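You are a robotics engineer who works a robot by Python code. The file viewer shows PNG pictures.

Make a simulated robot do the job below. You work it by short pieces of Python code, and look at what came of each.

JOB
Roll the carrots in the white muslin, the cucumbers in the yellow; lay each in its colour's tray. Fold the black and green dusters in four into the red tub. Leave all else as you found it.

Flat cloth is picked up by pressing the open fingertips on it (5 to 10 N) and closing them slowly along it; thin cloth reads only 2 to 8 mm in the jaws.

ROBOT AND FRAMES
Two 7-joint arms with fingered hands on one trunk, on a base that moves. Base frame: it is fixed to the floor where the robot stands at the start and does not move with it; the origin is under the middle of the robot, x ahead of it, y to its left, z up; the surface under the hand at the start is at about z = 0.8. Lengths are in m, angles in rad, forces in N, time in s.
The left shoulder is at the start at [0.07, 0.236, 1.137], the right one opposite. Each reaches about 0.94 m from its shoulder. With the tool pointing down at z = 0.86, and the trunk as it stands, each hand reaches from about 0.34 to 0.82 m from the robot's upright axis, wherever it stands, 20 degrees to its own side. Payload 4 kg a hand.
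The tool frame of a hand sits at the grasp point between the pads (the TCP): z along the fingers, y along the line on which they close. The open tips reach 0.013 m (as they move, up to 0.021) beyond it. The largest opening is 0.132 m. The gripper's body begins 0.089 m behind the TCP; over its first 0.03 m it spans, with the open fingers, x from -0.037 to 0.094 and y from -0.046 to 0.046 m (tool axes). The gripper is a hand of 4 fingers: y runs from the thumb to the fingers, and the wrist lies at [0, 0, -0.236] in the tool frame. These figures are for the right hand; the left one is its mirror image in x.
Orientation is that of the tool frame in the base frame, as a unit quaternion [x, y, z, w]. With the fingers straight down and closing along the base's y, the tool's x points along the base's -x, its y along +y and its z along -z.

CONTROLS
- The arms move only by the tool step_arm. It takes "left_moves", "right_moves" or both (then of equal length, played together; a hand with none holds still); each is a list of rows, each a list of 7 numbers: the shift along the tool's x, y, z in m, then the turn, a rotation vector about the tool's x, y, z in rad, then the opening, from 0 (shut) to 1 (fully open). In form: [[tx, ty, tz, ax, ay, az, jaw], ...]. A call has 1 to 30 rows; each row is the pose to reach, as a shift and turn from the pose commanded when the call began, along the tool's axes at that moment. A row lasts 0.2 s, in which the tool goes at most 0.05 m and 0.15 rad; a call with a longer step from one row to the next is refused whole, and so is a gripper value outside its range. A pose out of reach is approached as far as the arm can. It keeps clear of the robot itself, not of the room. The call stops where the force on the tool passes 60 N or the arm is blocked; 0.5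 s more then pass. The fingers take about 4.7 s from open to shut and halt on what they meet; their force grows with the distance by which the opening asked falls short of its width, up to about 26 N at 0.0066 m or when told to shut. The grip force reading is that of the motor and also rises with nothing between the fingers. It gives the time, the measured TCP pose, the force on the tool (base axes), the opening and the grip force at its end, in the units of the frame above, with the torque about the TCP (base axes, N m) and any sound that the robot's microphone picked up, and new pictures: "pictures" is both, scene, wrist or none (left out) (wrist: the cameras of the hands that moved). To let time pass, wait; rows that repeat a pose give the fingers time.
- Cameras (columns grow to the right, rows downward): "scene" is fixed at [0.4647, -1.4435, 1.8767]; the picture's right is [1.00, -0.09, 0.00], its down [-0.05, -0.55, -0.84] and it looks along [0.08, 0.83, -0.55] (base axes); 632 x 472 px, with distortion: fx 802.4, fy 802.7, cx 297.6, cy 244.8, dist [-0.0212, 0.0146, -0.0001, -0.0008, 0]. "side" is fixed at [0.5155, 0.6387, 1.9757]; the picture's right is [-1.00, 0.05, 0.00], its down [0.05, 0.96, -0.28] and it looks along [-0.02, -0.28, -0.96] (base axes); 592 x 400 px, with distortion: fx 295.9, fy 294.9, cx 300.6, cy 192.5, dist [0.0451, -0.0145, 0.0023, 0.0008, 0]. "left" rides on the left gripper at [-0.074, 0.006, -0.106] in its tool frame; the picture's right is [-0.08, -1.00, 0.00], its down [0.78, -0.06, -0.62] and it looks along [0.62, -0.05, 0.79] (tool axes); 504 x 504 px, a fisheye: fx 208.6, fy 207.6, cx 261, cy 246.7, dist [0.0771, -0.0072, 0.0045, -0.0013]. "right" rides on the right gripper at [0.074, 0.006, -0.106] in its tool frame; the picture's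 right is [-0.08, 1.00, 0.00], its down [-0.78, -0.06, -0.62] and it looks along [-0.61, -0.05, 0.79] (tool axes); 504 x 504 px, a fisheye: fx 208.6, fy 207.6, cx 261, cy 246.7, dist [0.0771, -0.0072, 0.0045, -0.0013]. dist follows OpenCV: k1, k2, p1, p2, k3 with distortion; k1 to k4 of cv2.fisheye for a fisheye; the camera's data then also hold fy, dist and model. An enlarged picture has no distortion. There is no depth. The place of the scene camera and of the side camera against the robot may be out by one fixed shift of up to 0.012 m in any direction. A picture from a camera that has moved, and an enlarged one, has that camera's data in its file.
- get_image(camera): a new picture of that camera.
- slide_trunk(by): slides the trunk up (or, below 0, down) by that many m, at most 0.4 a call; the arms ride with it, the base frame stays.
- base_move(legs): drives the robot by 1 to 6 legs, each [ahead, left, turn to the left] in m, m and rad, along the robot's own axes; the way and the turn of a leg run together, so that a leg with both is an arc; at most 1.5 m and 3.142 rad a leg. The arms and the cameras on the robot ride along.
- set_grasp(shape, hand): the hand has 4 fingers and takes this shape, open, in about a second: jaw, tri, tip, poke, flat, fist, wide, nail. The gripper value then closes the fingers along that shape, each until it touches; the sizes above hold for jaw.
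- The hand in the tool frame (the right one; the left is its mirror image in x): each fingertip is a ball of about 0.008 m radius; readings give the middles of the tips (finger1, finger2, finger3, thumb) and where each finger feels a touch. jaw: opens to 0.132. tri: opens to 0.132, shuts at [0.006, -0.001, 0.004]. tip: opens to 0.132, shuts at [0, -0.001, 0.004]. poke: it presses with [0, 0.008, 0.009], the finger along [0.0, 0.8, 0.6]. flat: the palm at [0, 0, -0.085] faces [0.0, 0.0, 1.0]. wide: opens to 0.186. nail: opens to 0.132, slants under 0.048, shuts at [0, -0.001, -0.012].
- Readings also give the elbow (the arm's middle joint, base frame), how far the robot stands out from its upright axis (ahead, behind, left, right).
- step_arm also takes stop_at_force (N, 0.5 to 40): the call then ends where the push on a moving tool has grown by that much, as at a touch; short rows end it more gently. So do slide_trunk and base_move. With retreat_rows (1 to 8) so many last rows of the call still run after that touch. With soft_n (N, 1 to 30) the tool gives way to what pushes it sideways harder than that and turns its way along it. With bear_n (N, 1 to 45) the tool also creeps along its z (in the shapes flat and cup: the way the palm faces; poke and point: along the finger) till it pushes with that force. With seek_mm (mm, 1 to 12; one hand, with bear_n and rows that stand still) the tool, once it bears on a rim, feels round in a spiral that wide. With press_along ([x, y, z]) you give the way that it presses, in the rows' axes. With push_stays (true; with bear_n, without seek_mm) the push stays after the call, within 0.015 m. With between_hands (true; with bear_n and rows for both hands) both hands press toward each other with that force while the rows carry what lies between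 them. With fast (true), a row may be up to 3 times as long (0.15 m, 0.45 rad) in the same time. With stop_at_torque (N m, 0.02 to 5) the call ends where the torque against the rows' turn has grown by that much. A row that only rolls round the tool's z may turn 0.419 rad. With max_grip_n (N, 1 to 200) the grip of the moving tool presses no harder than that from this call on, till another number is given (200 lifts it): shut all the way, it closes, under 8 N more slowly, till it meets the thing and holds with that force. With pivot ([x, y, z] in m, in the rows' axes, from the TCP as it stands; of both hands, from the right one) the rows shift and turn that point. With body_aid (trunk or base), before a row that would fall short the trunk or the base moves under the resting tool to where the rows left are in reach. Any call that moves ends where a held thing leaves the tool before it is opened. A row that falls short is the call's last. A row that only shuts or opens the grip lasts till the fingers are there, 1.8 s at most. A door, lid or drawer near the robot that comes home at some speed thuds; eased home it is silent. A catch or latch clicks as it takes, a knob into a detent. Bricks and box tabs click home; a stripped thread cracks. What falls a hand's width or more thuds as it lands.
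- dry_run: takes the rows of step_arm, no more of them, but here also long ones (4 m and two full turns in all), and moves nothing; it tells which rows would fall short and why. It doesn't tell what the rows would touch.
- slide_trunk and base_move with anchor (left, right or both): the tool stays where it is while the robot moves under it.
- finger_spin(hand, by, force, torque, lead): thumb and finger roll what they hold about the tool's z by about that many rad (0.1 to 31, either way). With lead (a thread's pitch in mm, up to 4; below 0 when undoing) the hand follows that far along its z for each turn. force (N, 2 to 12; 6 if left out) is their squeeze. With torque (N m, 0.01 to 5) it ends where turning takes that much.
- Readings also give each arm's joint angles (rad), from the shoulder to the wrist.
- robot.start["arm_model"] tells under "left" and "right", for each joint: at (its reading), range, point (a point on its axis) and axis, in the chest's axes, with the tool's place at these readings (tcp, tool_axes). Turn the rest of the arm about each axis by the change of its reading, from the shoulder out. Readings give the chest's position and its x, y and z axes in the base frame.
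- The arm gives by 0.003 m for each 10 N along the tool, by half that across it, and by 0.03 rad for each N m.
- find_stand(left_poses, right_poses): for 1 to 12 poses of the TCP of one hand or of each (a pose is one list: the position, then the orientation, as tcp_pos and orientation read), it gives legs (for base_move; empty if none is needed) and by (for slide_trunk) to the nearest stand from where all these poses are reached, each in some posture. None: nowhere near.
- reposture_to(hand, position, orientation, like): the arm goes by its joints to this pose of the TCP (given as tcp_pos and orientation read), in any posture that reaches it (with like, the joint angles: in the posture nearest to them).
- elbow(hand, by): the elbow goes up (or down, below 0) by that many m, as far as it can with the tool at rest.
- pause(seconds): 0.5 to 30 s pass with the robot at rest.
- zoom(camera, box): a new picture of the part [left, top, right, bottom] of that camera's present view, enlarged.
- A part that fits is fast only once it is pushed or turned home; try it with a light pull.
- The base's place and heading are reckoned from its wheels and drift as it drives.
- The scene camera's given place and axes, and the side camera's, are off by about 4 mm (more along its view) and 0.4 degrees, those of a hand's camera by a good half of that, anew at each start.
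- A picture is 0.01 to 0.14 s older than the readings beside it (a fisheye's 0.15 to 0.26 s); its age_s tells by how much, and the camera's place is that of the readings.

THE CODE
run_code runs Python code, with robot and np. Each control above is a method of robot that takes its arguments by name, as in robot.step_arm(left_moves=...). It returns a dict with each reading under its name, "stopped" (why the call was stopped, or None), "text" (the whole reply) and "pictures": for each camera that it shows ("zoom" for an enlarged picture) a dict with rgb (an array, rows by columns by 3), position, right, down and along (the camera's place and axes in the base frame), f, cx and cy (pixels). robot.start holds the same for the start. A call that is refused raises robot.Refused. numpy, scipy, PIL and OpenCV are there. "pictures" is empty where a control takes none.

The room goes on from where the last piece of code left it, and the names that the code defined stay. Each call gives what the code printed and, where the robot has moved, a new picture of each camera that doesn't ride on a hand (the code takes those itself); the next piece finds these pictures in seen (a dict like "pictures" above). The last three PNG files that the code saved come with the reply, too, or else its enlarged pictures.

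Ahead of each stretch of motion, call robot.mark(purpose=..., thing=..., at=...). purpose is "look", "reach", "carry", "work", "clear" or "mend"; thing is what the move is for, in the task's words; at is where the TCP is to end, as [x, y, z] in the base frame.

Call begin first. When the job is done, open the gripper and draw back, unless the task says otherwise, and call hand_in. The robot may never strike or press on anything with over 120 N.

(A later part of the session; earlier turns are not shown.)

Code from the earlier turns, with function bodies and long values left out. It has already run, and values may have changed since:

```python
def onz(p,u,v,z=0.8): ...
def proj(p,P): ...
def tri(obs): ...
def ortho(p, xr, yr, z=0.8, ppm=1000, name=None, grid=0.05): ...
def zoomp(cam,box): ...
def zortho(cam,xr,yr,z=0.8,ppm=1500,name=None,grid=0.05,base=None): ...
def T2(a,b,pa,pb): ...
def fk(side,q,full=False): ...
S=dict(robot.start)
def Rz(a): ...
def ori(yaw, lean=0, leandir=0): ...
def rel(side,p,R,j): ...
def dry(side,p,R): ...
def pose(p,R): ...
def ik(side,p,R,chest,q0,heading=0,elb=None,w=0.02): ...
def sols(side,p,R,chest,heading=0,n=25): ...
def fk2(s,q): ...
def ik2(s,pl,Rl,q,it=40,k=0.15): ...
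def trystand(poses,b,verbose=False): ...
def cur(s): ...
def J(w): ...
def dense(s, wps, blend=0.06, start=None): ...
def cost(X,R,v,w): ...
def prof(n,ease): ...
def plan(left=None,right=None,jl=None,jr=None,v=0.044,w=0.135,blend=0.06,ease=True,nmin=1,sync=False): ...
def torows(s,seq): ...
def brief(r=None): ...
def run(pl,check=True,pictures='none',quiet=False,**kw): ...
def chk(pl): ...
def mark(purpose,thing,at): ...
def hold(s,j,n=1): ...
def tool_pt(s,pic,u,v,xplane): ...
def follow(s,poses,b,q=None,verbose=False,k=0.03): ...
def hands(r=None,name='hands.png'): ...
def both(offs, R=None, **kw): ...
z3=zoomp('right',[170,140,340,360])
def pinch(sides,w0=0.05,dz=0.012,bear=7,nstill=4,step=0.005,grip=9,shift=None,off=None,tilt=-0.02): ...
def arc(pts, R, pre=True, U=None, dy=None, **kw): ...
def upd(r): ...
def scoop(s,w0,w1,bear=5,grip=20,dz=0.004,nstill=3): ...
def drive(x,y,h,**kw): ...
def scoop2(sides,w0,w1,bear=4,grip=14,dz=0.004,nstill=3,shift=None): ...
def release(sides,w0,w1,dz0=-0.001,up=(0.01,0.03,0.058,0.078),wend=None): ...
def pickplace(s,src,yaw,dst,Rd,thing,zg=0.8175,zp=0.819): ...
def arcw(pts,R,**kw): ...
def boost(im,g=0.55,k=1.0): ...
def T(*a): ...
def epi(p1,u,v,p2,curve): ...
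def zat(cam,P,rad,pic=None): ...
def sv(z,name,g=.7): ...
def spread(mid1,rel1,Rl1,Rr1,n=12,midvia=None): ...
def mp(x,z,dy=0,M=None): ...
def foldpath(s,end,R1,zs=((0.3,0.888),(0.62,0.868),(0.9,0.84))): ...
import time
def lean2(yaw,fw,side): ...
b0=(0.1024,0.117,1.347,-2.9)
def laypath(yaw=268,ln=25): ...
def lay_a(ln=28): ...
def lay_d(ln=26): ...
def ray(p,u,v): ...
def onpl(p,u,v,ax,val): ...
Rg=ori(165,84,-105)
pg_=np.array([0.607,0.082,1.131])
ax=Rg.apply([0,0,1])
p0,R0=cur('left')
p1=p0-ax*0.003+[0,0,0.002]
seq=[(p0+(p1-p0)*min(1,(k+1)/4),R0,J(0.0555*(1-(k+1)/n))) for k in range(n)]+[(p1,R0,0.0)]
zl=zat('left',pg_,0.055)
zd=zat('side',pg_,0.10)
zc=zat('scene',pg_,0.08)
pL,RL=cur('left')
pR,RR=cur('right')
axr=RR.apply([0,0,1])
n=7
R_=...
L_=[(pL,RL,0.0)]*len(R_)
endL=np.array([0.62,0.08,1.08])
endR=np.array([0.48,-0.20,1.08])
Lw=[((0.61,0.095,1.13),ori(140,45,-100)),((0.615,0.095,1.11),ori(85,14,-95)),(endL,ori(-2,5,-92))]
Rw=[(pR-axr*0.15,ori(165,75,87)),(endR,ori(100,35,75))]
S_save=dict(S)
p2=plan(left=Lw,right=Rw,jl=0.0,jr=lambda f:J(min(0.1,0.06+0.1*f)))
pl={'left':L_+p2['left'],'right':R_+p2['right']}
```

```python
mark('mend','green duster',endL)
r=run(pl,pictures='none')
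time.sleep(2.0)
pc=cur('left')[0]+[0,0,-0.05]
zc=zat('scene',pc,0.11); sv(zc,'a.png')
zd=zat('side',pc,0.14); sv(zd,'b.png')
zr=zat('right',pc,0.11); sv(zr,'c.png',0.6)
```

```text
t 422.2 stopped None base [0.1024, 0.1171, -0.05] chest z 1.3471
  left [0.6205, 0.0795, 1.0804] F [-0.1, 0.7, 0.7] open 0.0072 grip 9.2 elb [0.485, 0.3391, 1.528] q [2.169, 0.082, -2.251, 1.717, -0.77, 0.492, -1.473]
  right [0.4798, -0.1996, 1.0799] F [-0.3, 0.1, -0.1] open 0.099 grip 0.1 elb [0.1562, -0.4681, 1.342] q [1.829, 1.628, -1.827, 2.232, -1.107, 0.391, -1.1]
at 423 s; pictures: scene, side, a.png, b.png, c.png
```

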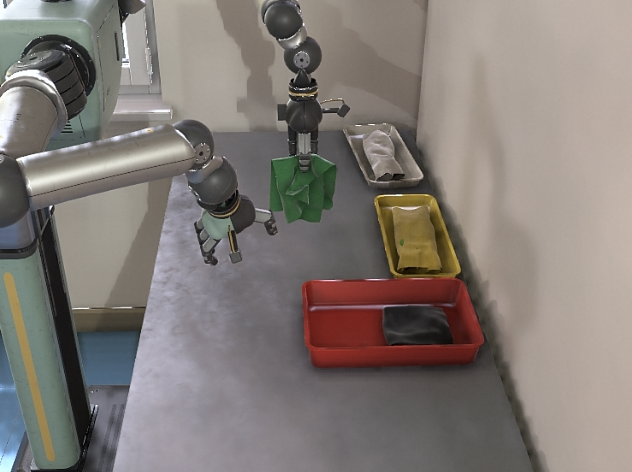

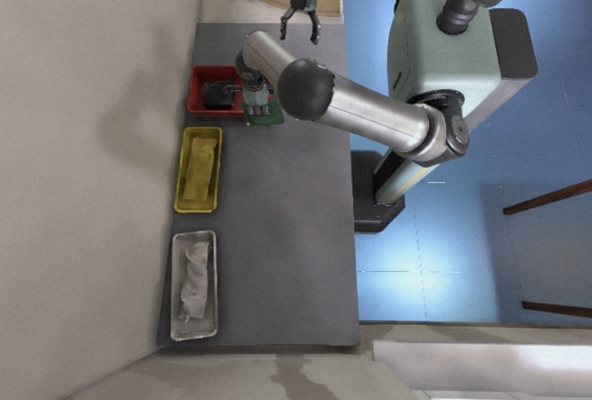

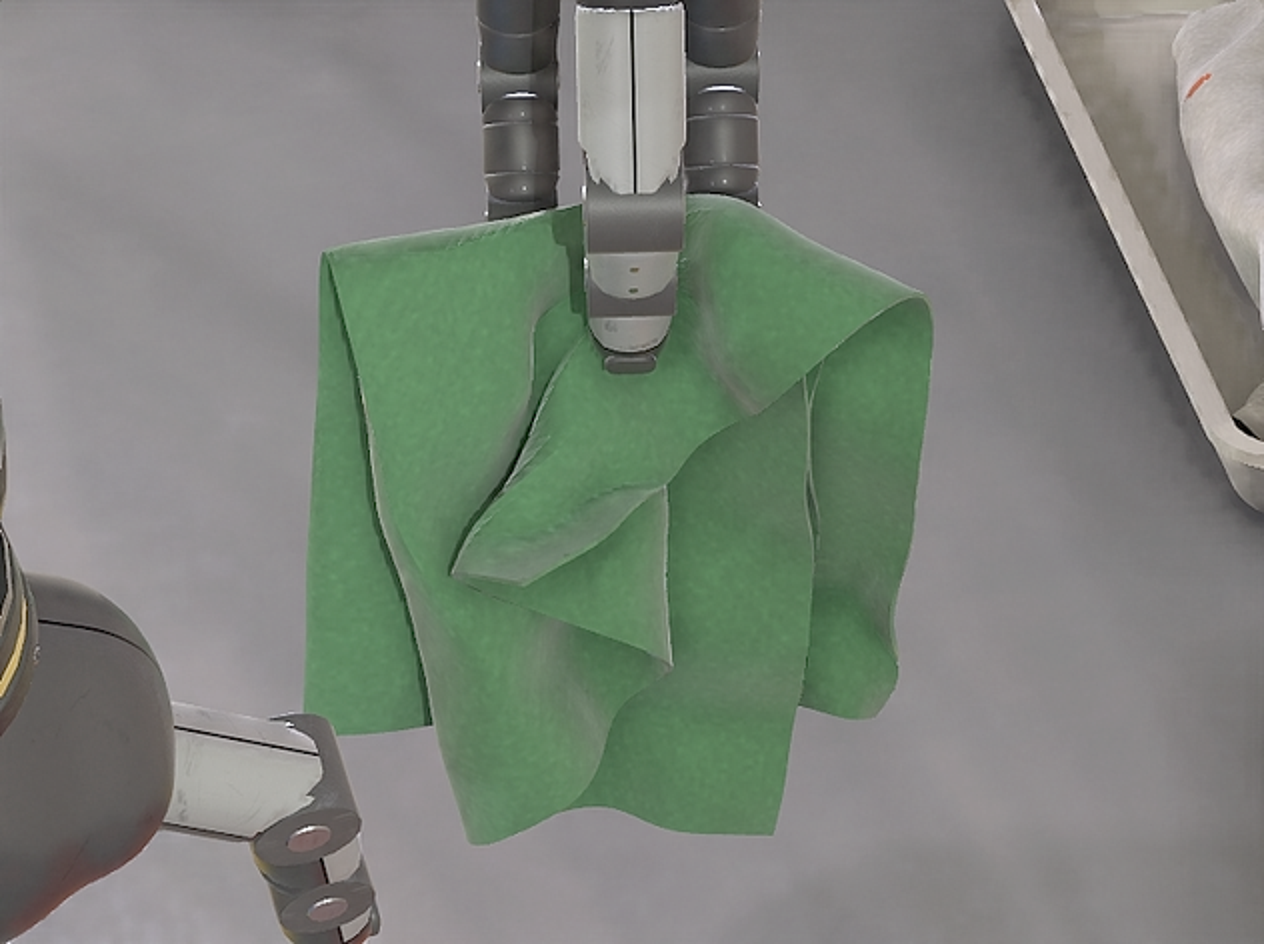

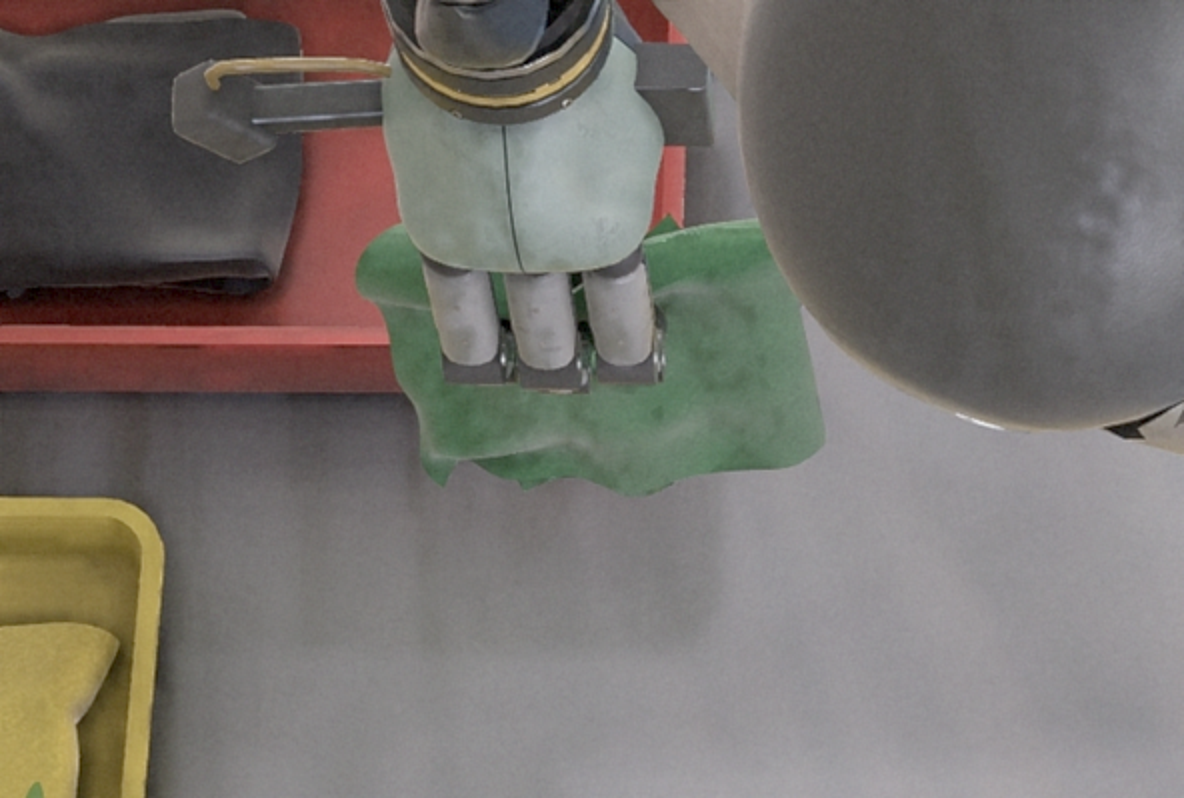

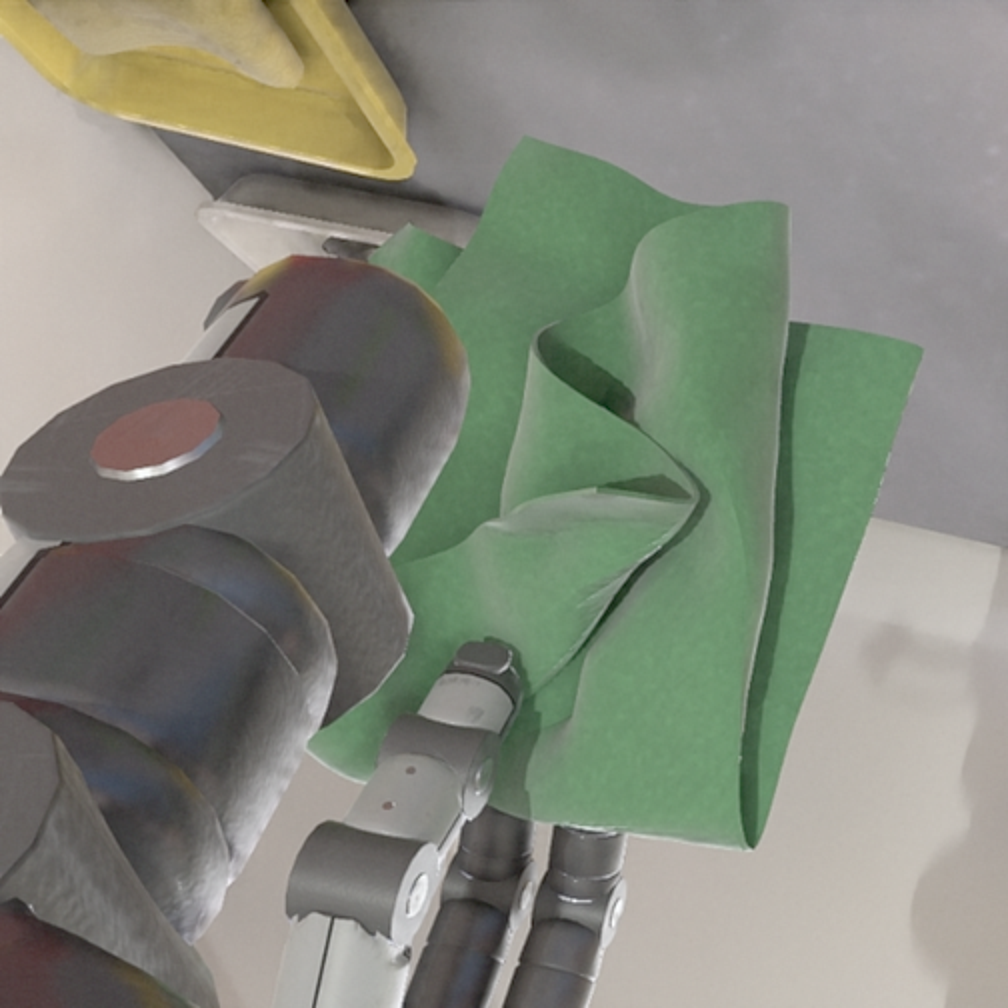

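```python
for nm,a,b in [('corner',(452,572),(697,500)),('k1',(525,585),(596,488)),('k2',(665,487),(500,520)),('k3',(670,662),(535,340)),('L3 corner',(773,834),(527,137)),('crease corner',(478,843),(788,204)),('top crease corner',(305,730),(922,348)),('loopL',(325,254),(752,848)),('loopR',(922,295),(310,742))]:
    print(nm,T((zc,*a),(zr,*b)))
pk=T((zc,452,572),(zr,697,500))[0]
z1=zat('scene',pk+[0.02,0,0.01],0.05); sv(z1,'a.png',0.7)
z2=zat('right',pk+[0.02,0,0.01],0.05); sv(z2,'b.png',0.7)
z3=zat('left',cur('left')[0]+[0,-0.01,-0.03],0.085); sv(z3,'c.png',0.6)
print(S['left_fingertips'])
```

```text
corner (array([ 0.414, -0.546,  1.307]), [0.12843211668979226, 0.1257883533302939])
k1 (array([ 0.419, -0.525,  1.297]), [0.12798478242157835, 0.12573357794365253])
k2 (array([ 0.418, -0.532,  1.301]), [0.13958346698229002, 0.13725726653475645])
k3 (array([ 0.436, -0.481,  1.279]), [0.11741345661345984, 0.11733684403375111])
L3 corner (array([ 0.454, -0.437,  1.256]), [0.10157073749421097, 0.10378286347178871])
crease corner (array([ 0.445, -0.45 ,  1.262]), [0.0920173558857249, 0.09283049999909214])
top crease corner (array([ 0.426, -0.511,  1.293]), [0.10282131503956309, 0.10172051782923594])
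loopL (array([ 0.363, -0.74 ,  1.377]), [0.18823385104176374, 0.17993186546281922])
loopR (array([ 0.406, -0.579,  1.315]), [0.17492520161828687, 0.17029128760148873])
Traceback (most recent call last):
  File "code164", line 6, in <module>
    z2=zat('right',pk+[0.02,0,0.01],0.05); sv(z2,'b.png',0.7)
  File "code93", line 5, in zat
    return zoomp(cam,[max(0,c[0]-w),max(0,c[1]-h),min(W,c[0]+w),min(Hh,c[1]+h)])
  File "code4", line 3, in zoomp
    return robot.zoom(camera=cam,box=[int(b) for b in box])['pictures']['zoom']
           ~~~~~~~~~~^^^^^^^^^^^^^^^^^^^^^^^^^^^^^^^^^^^^^^
Refused: -354 is not a number from 0 to 504
at 423 s; pictures: a.png
```

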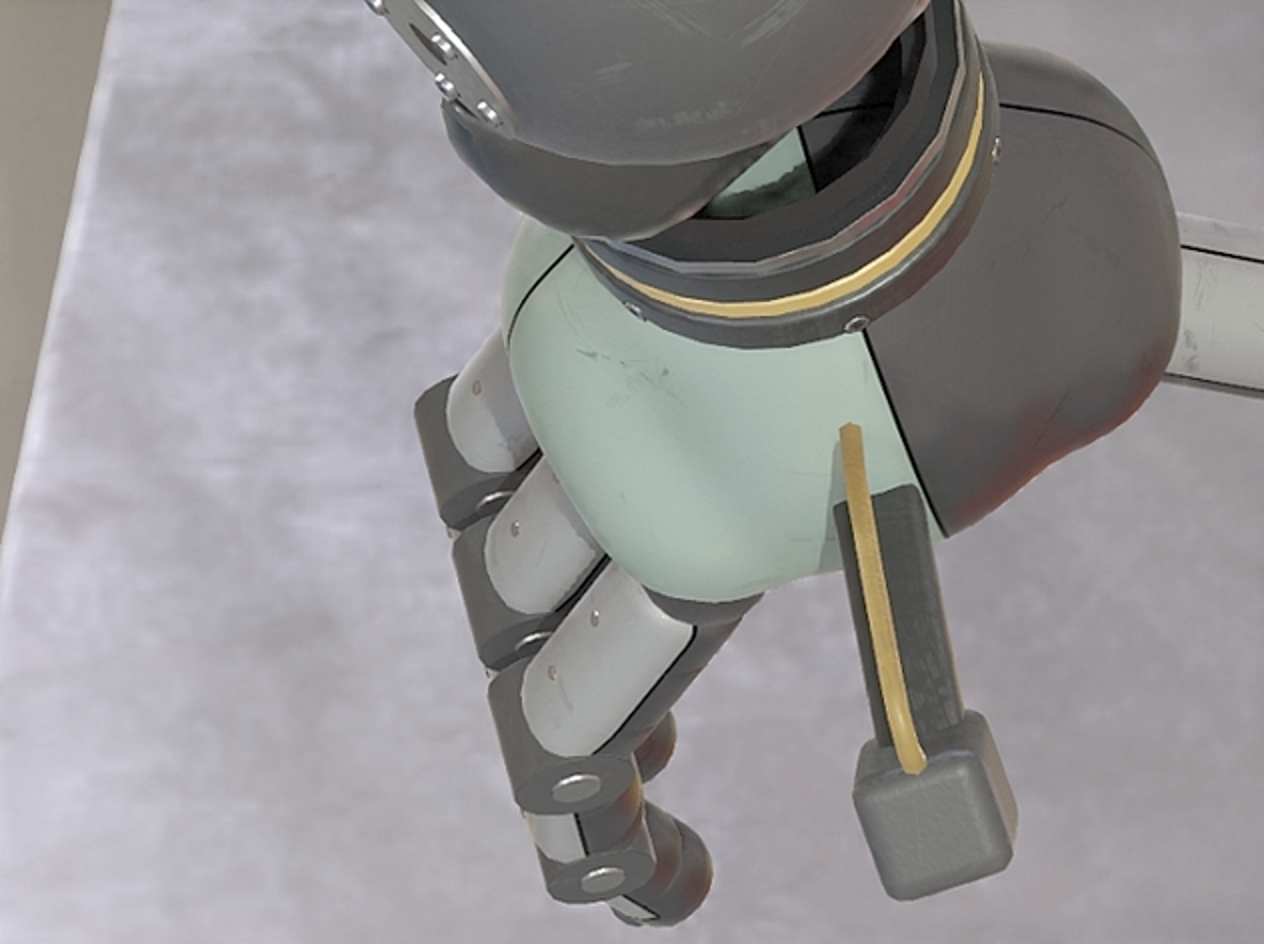

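```python
import linecache,re
exec(re.search(r'^def ray\([^\n]*\n(?:[ \t][^\n]*\n)*',''.join(linecache.cache['code2'][2]),re.M).group(0))
def onpl(p,u,v,ax,val):
    o,d=ray(p,u/2,v/2); return np.round(o+d*(val-o[ax])/d[ax],4)
for nm,a,b in [('corner',(452,572),(697,500)),('k1',(525,585),(596,488)),('k2',(665,487),(500,520)),('k3',(670,662),(535,340)),('L3 corner',(773,834),(527,137)),('crease corner',(478,843),(788,204)),('top crease corner',(305,730),(922,348)),('loopL',(325,254),(752,848)),('loopR',(922,295),(310,742))]:
    print(nm,T((zc,*a),(zr,*b)))
pk=onpl(zc,452,572,1,0.05)
z1=zat('scene',pk+[0.02,0,0.01],0.05); sv(z1,'a.png',0.7)
z2=zat('right',pk+[0.02,0,0.01],0.05); sv(z2,'b.png',0.7)
z3=zat('left',cur('left')[0]+[0,-0.01,-0.03],0.085); sv(z3,'c.png',0.6)
print(S['left_fingertips'])
```

```text
corner (array([0.575, 0.035, 1.033]), [0.0006622102506151575, 0.0006622102506152548])
k1 (array([0.589, 0.016, 1.04 ]), [0.00043942951718908217, 0.0004394295171891551])
k2 (array([0.625, 0.062, 1.039]), [0.0008671388318435845, 0.0008671388318433578])
k3 (array([0.625, 0.048, 1.   ]), [0.0007659471339726278, 0.0007659471339724129])
L3 corner (array([0.652, 0.067, 0.942]), [0.0019270748083370613, 0.001927074808337156])
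crease corner (array([0.58 , 0.048, 0.955]), [0.001522330253981618, 0.0015223302539817381])
top crease corner (array([0.541, 0.056, 0.981]), [0.0003389159768853939, 0.0003389159768853552])
loopL (array([0.55 , 0.07 , 1.097]), [0.001381883256928318, 0.0013818832569280918])
loopR (array([0.674, 0.086, 1.085]), [0.016505748537485626, 0.01650574853748556])
[[-0.0227, 0.0092, 0.0037], [0.0, 0.0119, 0.0052], [0.023, 0.0084, 0.0041], [0.0, -0.0093, 0.0025]]
at 423 s; pictures: a.png, b.png, c.png
```

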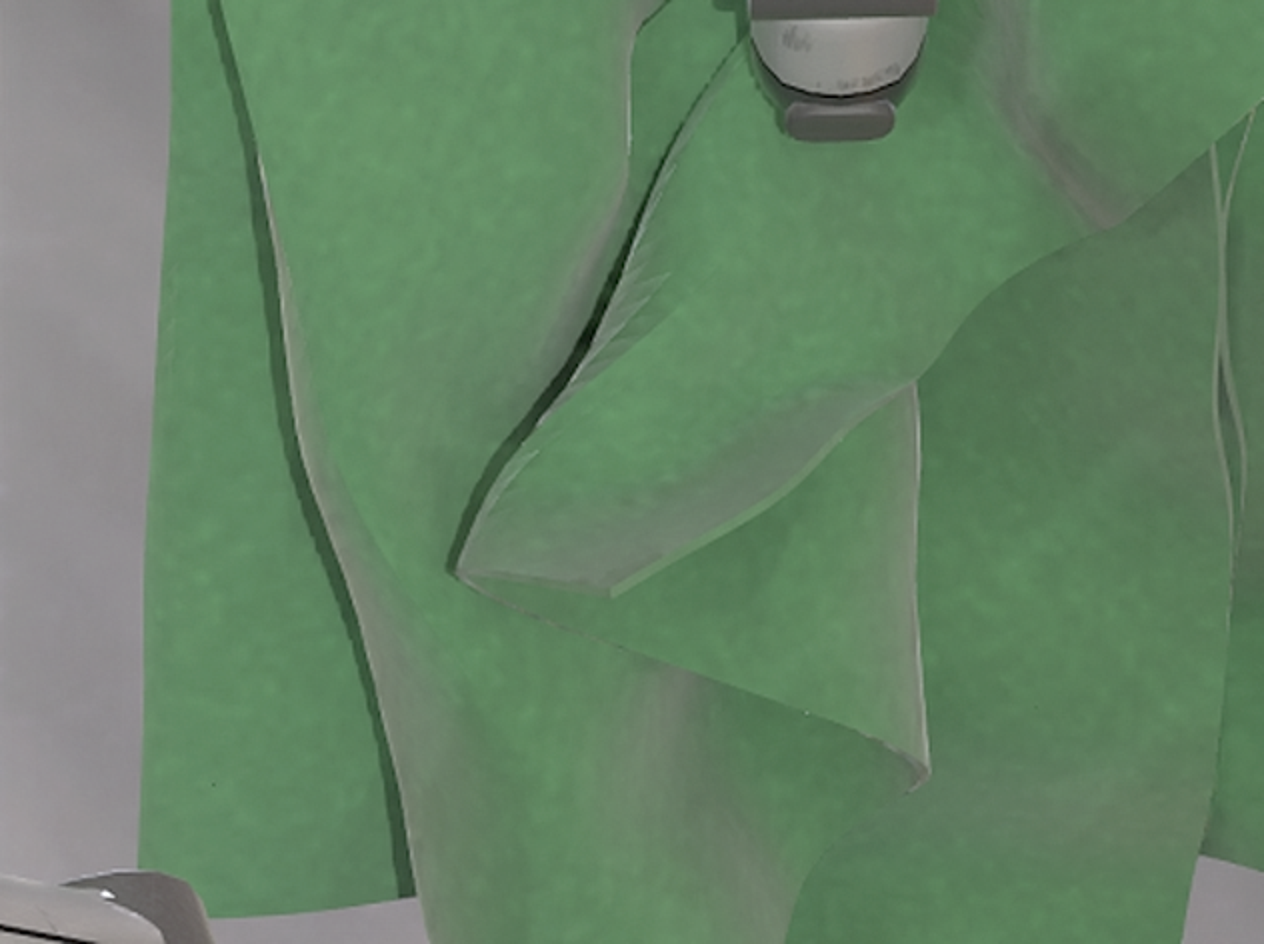

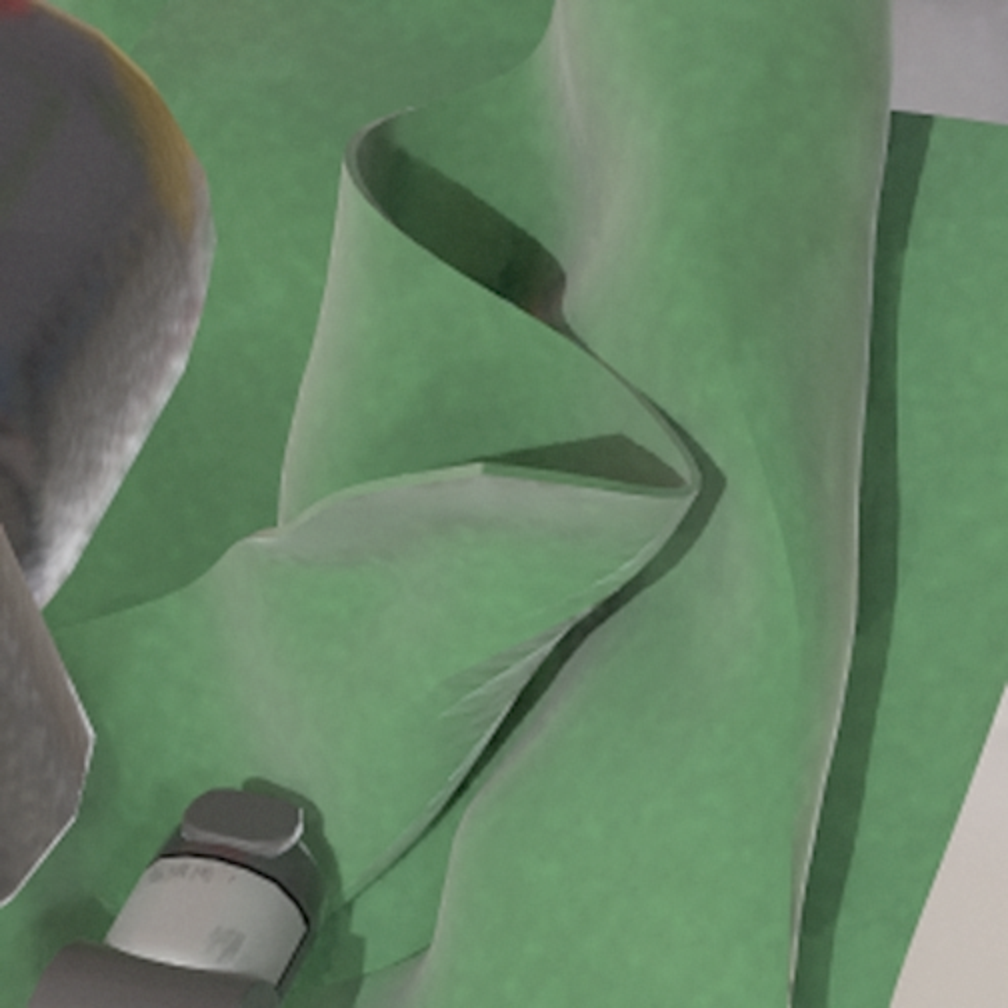

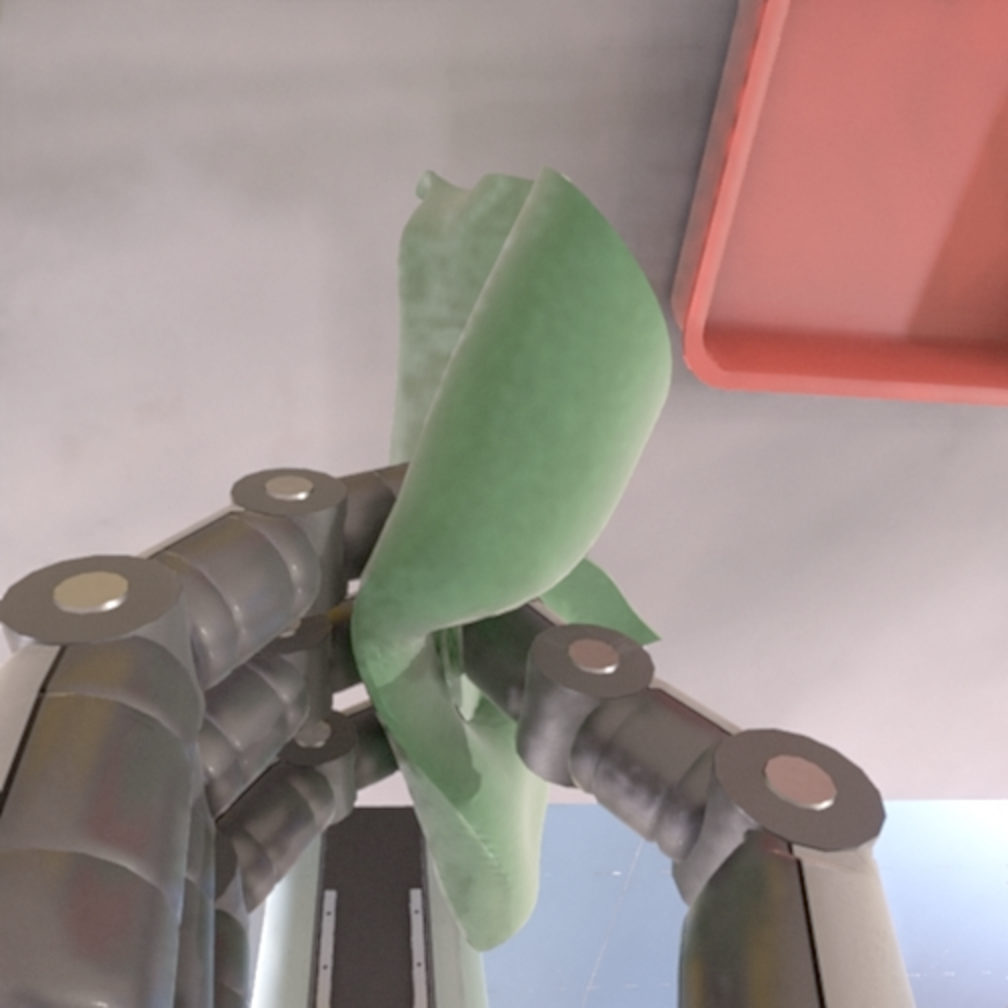

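```python
k1=T((z2,482,465),(z3,660,640)); print('k1',k1)
print('scene k1',T((z1,612,595),(z3,660,640)))
for u,v in[(694,492),(400,474),(330,497),(280,527)]:
    print((u,v),epi(z2,u,v,z3,[(660,640),(640,610),(615,578),(585,558)]),epi(z2,u,v,z3,[(660,640),(620,640),(580,630)]))
z4=zat('left',k1[0]+[0,0.015,0.0],0.04); sv(z4,'a.png',0.6)
```

```text
k1 (array([0.591, 0.021, 1.039]), [0.00024849950365271535, 0.0002484995036527665])
scene k1 (array([0.59 , 0.021, 1.037]), [0.00040548325564815065, 0.00040548325564807513])
(694, 492) (array([0.578, 0.02 , 1.033]), 0.0078, array([660., 640.])) (array([0.582, 0.041, 1.029]), 0.0054, array([580., 630.]))
(400, 474) (array([0.602, 0.03 , 1.039]), 0.0, array([636.044, 604.936])) (array([0.596, 0.022, 1.042]), 0.0028, array([660., 640.]))
(330, 497) (array([0.61 , 0.037, 1.041]), 0.0, array([615.818, 579.047])) (array([0.601, 0.024, 1.046]), 0.0044, array([660., 640.]))
(280, 527) (array([0.617, 0.046, 1.043]), 0.0002, array([585., 558.])) (array([0.605, 0.025, 1.05 ]), 0.0052, array([660., 640.]))
at 423 s; pictures: a.png
```

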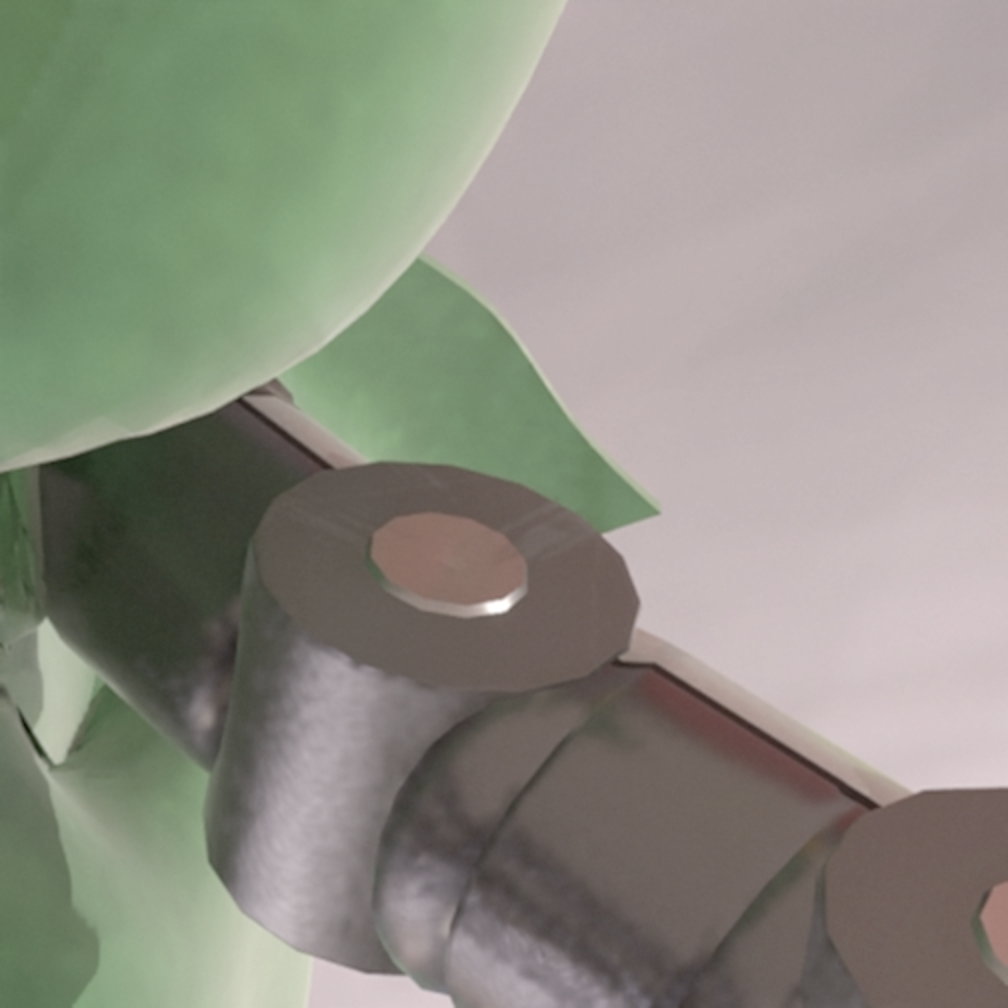

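```python
D=np.array([-0.04,0.04,0.14]); pL,RL=cur('left')
tg=np.array([0.593,0.036,1.041])+D
Rk=ori(-7,90,83); axk=Rk.apply([0,0,1]); print(axk,Rk.apply([0,1,0]))
pre=tg-axk*0.06
pl=plan(left=[(pL+D,RL)],right=[(np.array([0.52,-0.10,1.15]),ori(45,62,80)),(pre,Rk)],jl=0.0,jr=lambda f:J(max(0.03,0.099-0.085*f)))
print(len(pl['left']))
print(follow('left',[(p,R) for p,R,j in pl['left'][::3]],b0), follow('right',[(p,R) for p,R,j in pl['right'][::3]]+[(pre,Rk),(tg,Rk),((0.53,0.05,1.2),ori(87,0))],b0,verbose=True))
print(robot.dry_run(left_moves=torows('left',pl['left']),right_moves=torows('right',pl['right']))['text'])
```

```text
[ 0.122  0.993 -0.   ] [-0.  0.  1.]
18
right [ 0.482 -0.193  1.084] [ 1.806  1.598 -1.815  2.201 -1.089  0.426 -1.033] 0.0 [ 0.164 -0.47   1.344]
right [ 0.497 -0.158  1.109] [ 1.777  1.544 -1.809  2.148 -0.967  0.576 -0.643] 0.0 [ 0.183 -0.47   1.347]
right [ 0.511 -0.122  1.133] [ 1.721  1.529 -1.81   2.146 -0.757  0.653 -0.212] 0.0 [ 0.188 -0.469  1.346]
right [ 0.523 -0.083  1.152] [ 1.638  1.491 -1.817  2.149 -0.513  0.685  0.223] 0.0 [ 0.201 -0.468  1.343]
right [ 0.533 -0.042  1.166] [ 1.52   1.396 -1.817  2.108 -0.258  0.741  0.64 ] 0.0 [ 0.232 -0.463  1.334]
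right [0.542 0.001 1.177] [ 1.365  1.301 -1.796  2.098  0.024  0.707  1.046] 0.0 [ 0.261 -0.454  1.315]
right [0.546 0.016 1.181] [ 1.297  1.264 -1.775  2.101  0.117  0.672  1.183] 0.0 [ 0.271 -0.45   1.304]
right [0.553 0.076 1.181] [ 1.28   1.121 -1.755  2.112  0.125  0.518  1.185] 0.0 [ 0.314 -0.429  1.29 ]
right [0.53 0.05 1.2 ] [ 2.352  0.306 -1.963  1.997 -1.133  0.622  0.111] 0.0 [ 0.405 -0.212  1.578]
(np.float64(0.37979540681899326), np.float64(0.40596121459526485)) (np.float64(0.3121224889045999), np.float64(-0.21159211118644672))
every row is in reach
left fingertips at the last pose, as now bent (base frame): [[0.604, 0.128, 1.215], [0.581, 0.132, 1.214], [0.558, 0.129, 1.215], [0.58, 0.111, 1.219]]
right fingertips at the last pose, as now bent (base frame): [[0.524, 0.027, 1.238], [0.547, 0.024, 1.238], [0.57, 0.021, 1.238], [0.547, 0.021, 1.121]]
at 423 s; pictures: scene, side
```

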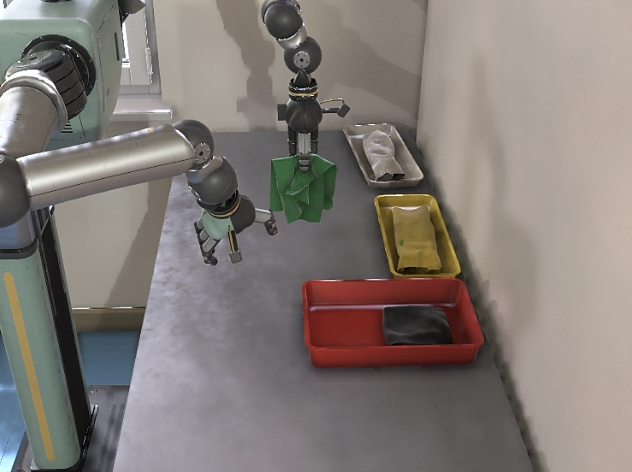

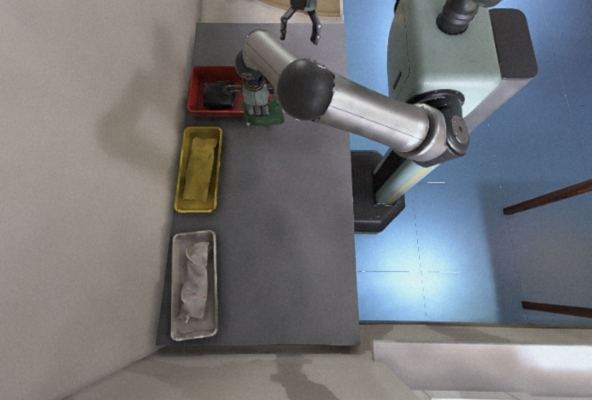

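```python
mark('mend','green duster',tg)
r=run(pl,pictures='none')
time.sleep(1.0)
zr=zat('right',tg,0.05); sv(zr,'a.png',0.6)
zl=zat('left',tg,0.05); sv(zl,'b.png',0.6)
zd=zat('side',tg,0.12); sv(zd,'c.png')
print(proj(zr,[k1[0]+D])*2,proj(zl,[k1[0]+D])*2)
```

```text
t 427.3 stopped None base [0.1024, 0.1171, -0.05] chest z 1.347
  left [0.5806, 0.1196, 1.2199] F [0.0, 0.3, 0.0] open 0.0072 grip 9.3 elb [0.4179, 0.4011, 1.6029] q [2.459, 0.257, -2.135, 1.876, -0.902, 0.714, -1.477]
  right [0.5465, 0.0166, 1.1809] F [-0.1, -0.3, -0.1] open 0.0298 grip 0.1 elb [0.2769, -0.4479, 1.32] q [1.457, 1.258, -1.969, 2.115, 0.192, 0.665, 1.203]
[[480.794 609.361]] [[600.39  518.143]]
at 428 s; pictures: scene, side, a.png, b.png, c.png
```

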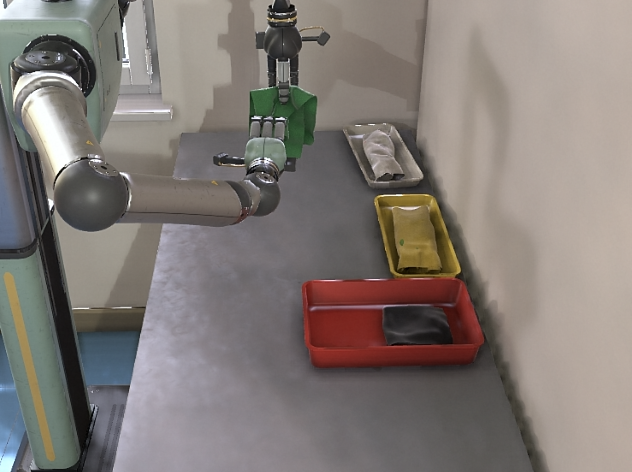

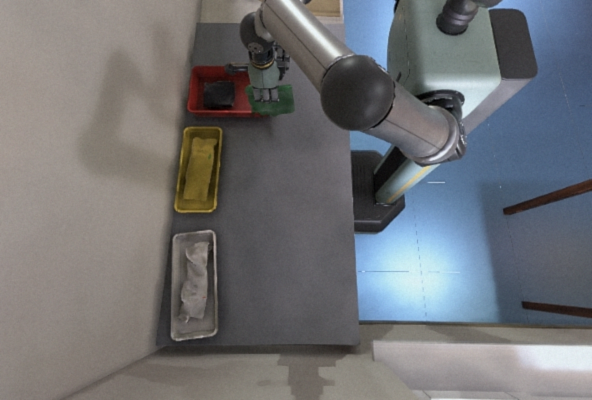

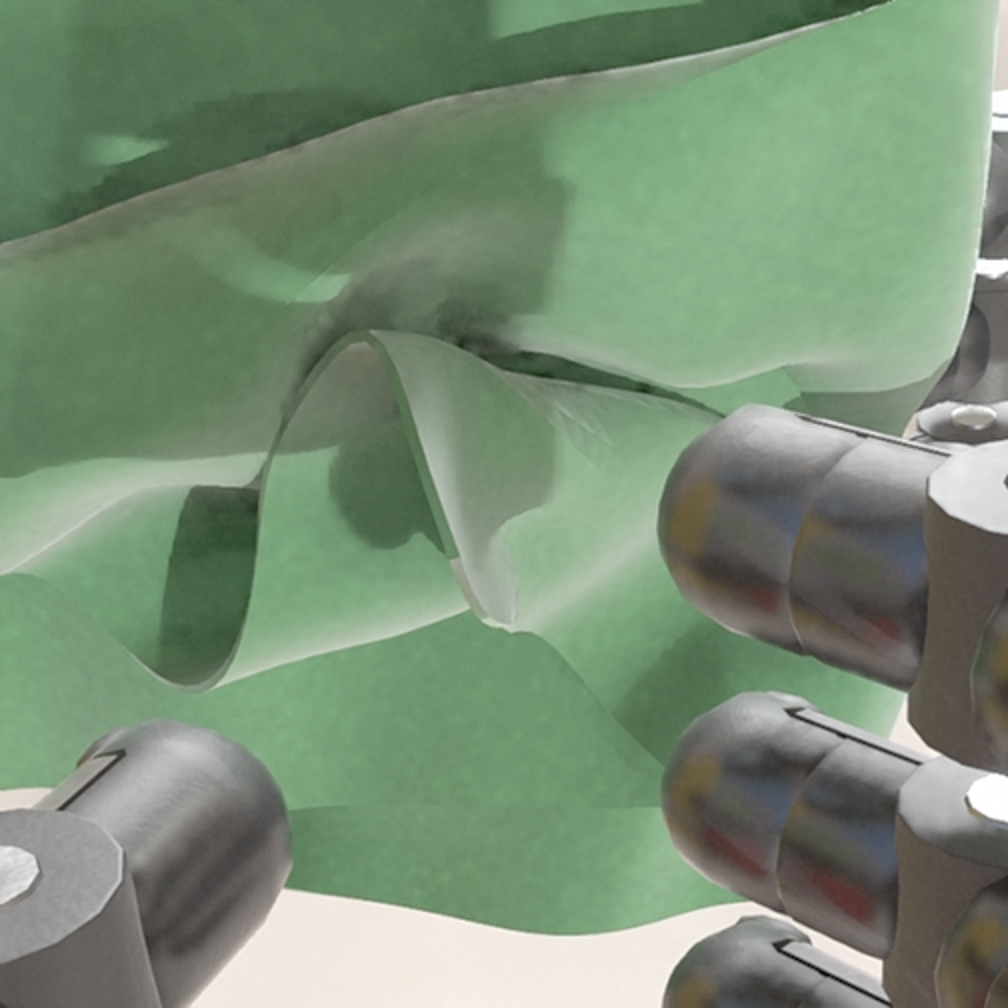

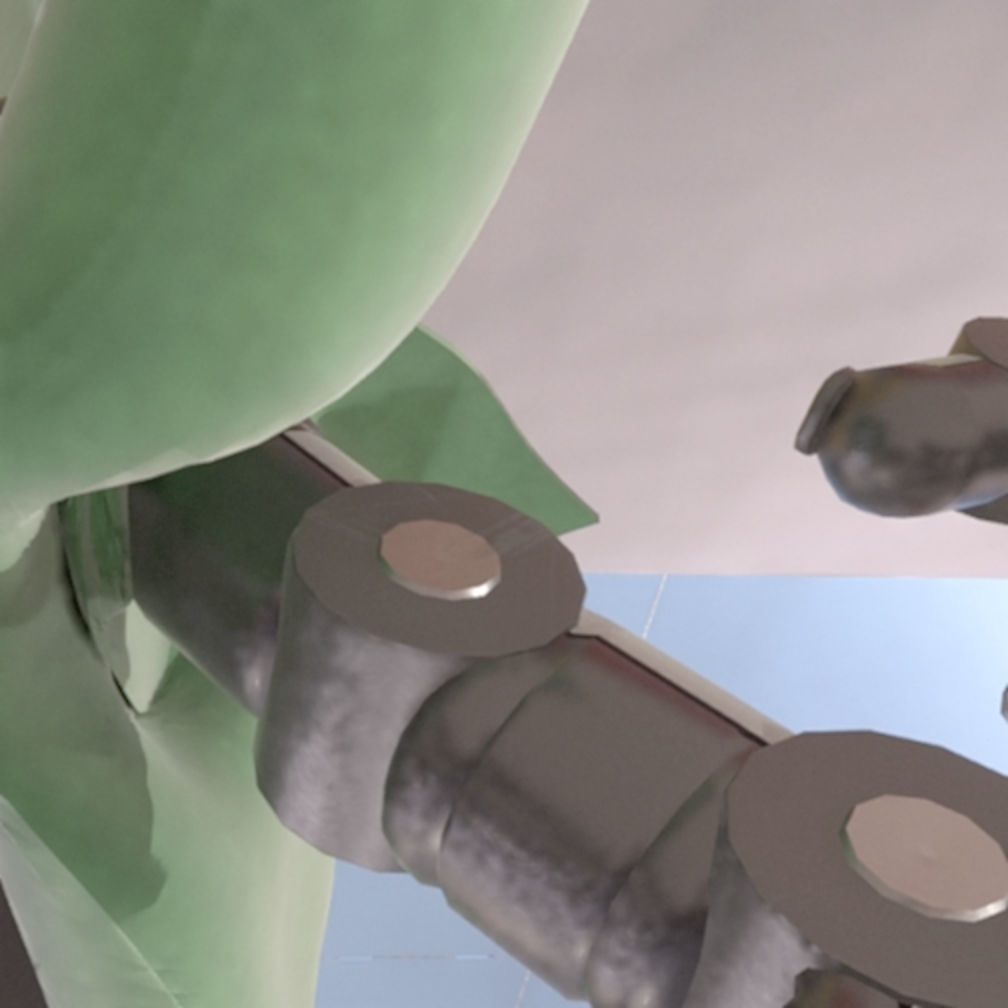

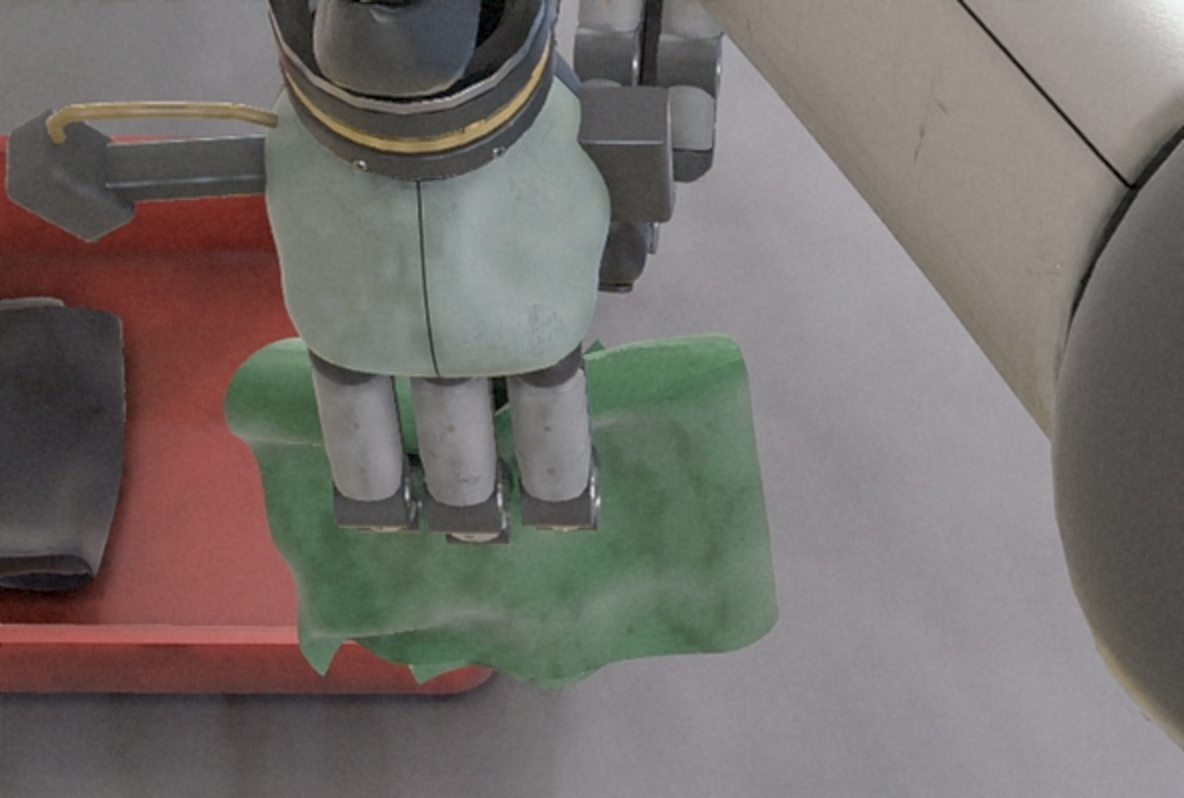

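```python
k=T((zr,453,560),(zl,599,520)); print(k, k1[0]+D)
pad=k[0]+np.array([0.002,0.020,0.002]); tg=pad-axk*0.0045; print(tg)
pl=plan(right=[(tg,Rk)],jr=J(0.028),v=0.025)
n=6
pl['right']+= [(tg,Rk,J(0.028*(1-(i+1)/n))) for i in range(n)]+[(tg,Rk,0.0)]
r=run(pl,pictures='none',max_grip_n=9)
print(S['right_fingertips'])
zr=zat('right',tg,0.05); sv(zr,'a.png',0.6)
zl=zat('left',tg,0.05); sv(zl,'b.png',0.6)
```

```text
(array([0.547, 0.061, 1.176]), [0.0018275742840268806, 0.0018275742840268602]) [0.551 0.061 1.179]
[0.549 0.076 1.178]
t 433.3 stopped None base [0.1024, 0.1171, -0.05] chest z 1.347
  left [0.5806, 0.1199, 1.2202] F [0.0, 0.5, 0.4] open 0.0072 grip 9.0 elb [0.4179, 0.4011, 1.6029] q [2.461, 0.257, -2.135, 1.876, -0.904, 0.714, -1.477]
  right [0.5486, 0.0765, 1.1767] F [0.0, -0.2, -0.2] open 0.0 grip 8.7 elb [0.3202, -0.4278, 1.308] q [1.408, 1.119, -1.932, 2.138, 0.211, 0.504, 1.19]
[[0.0232, -0.0018, 0.0028], [0.0, 0.0087, 0.0075], [-0.024, -0.0038, 0.0024], [0.0002, -0.0058, 0.0042]]
at 433 s; pictures: scene, side, a.png, b.png
```

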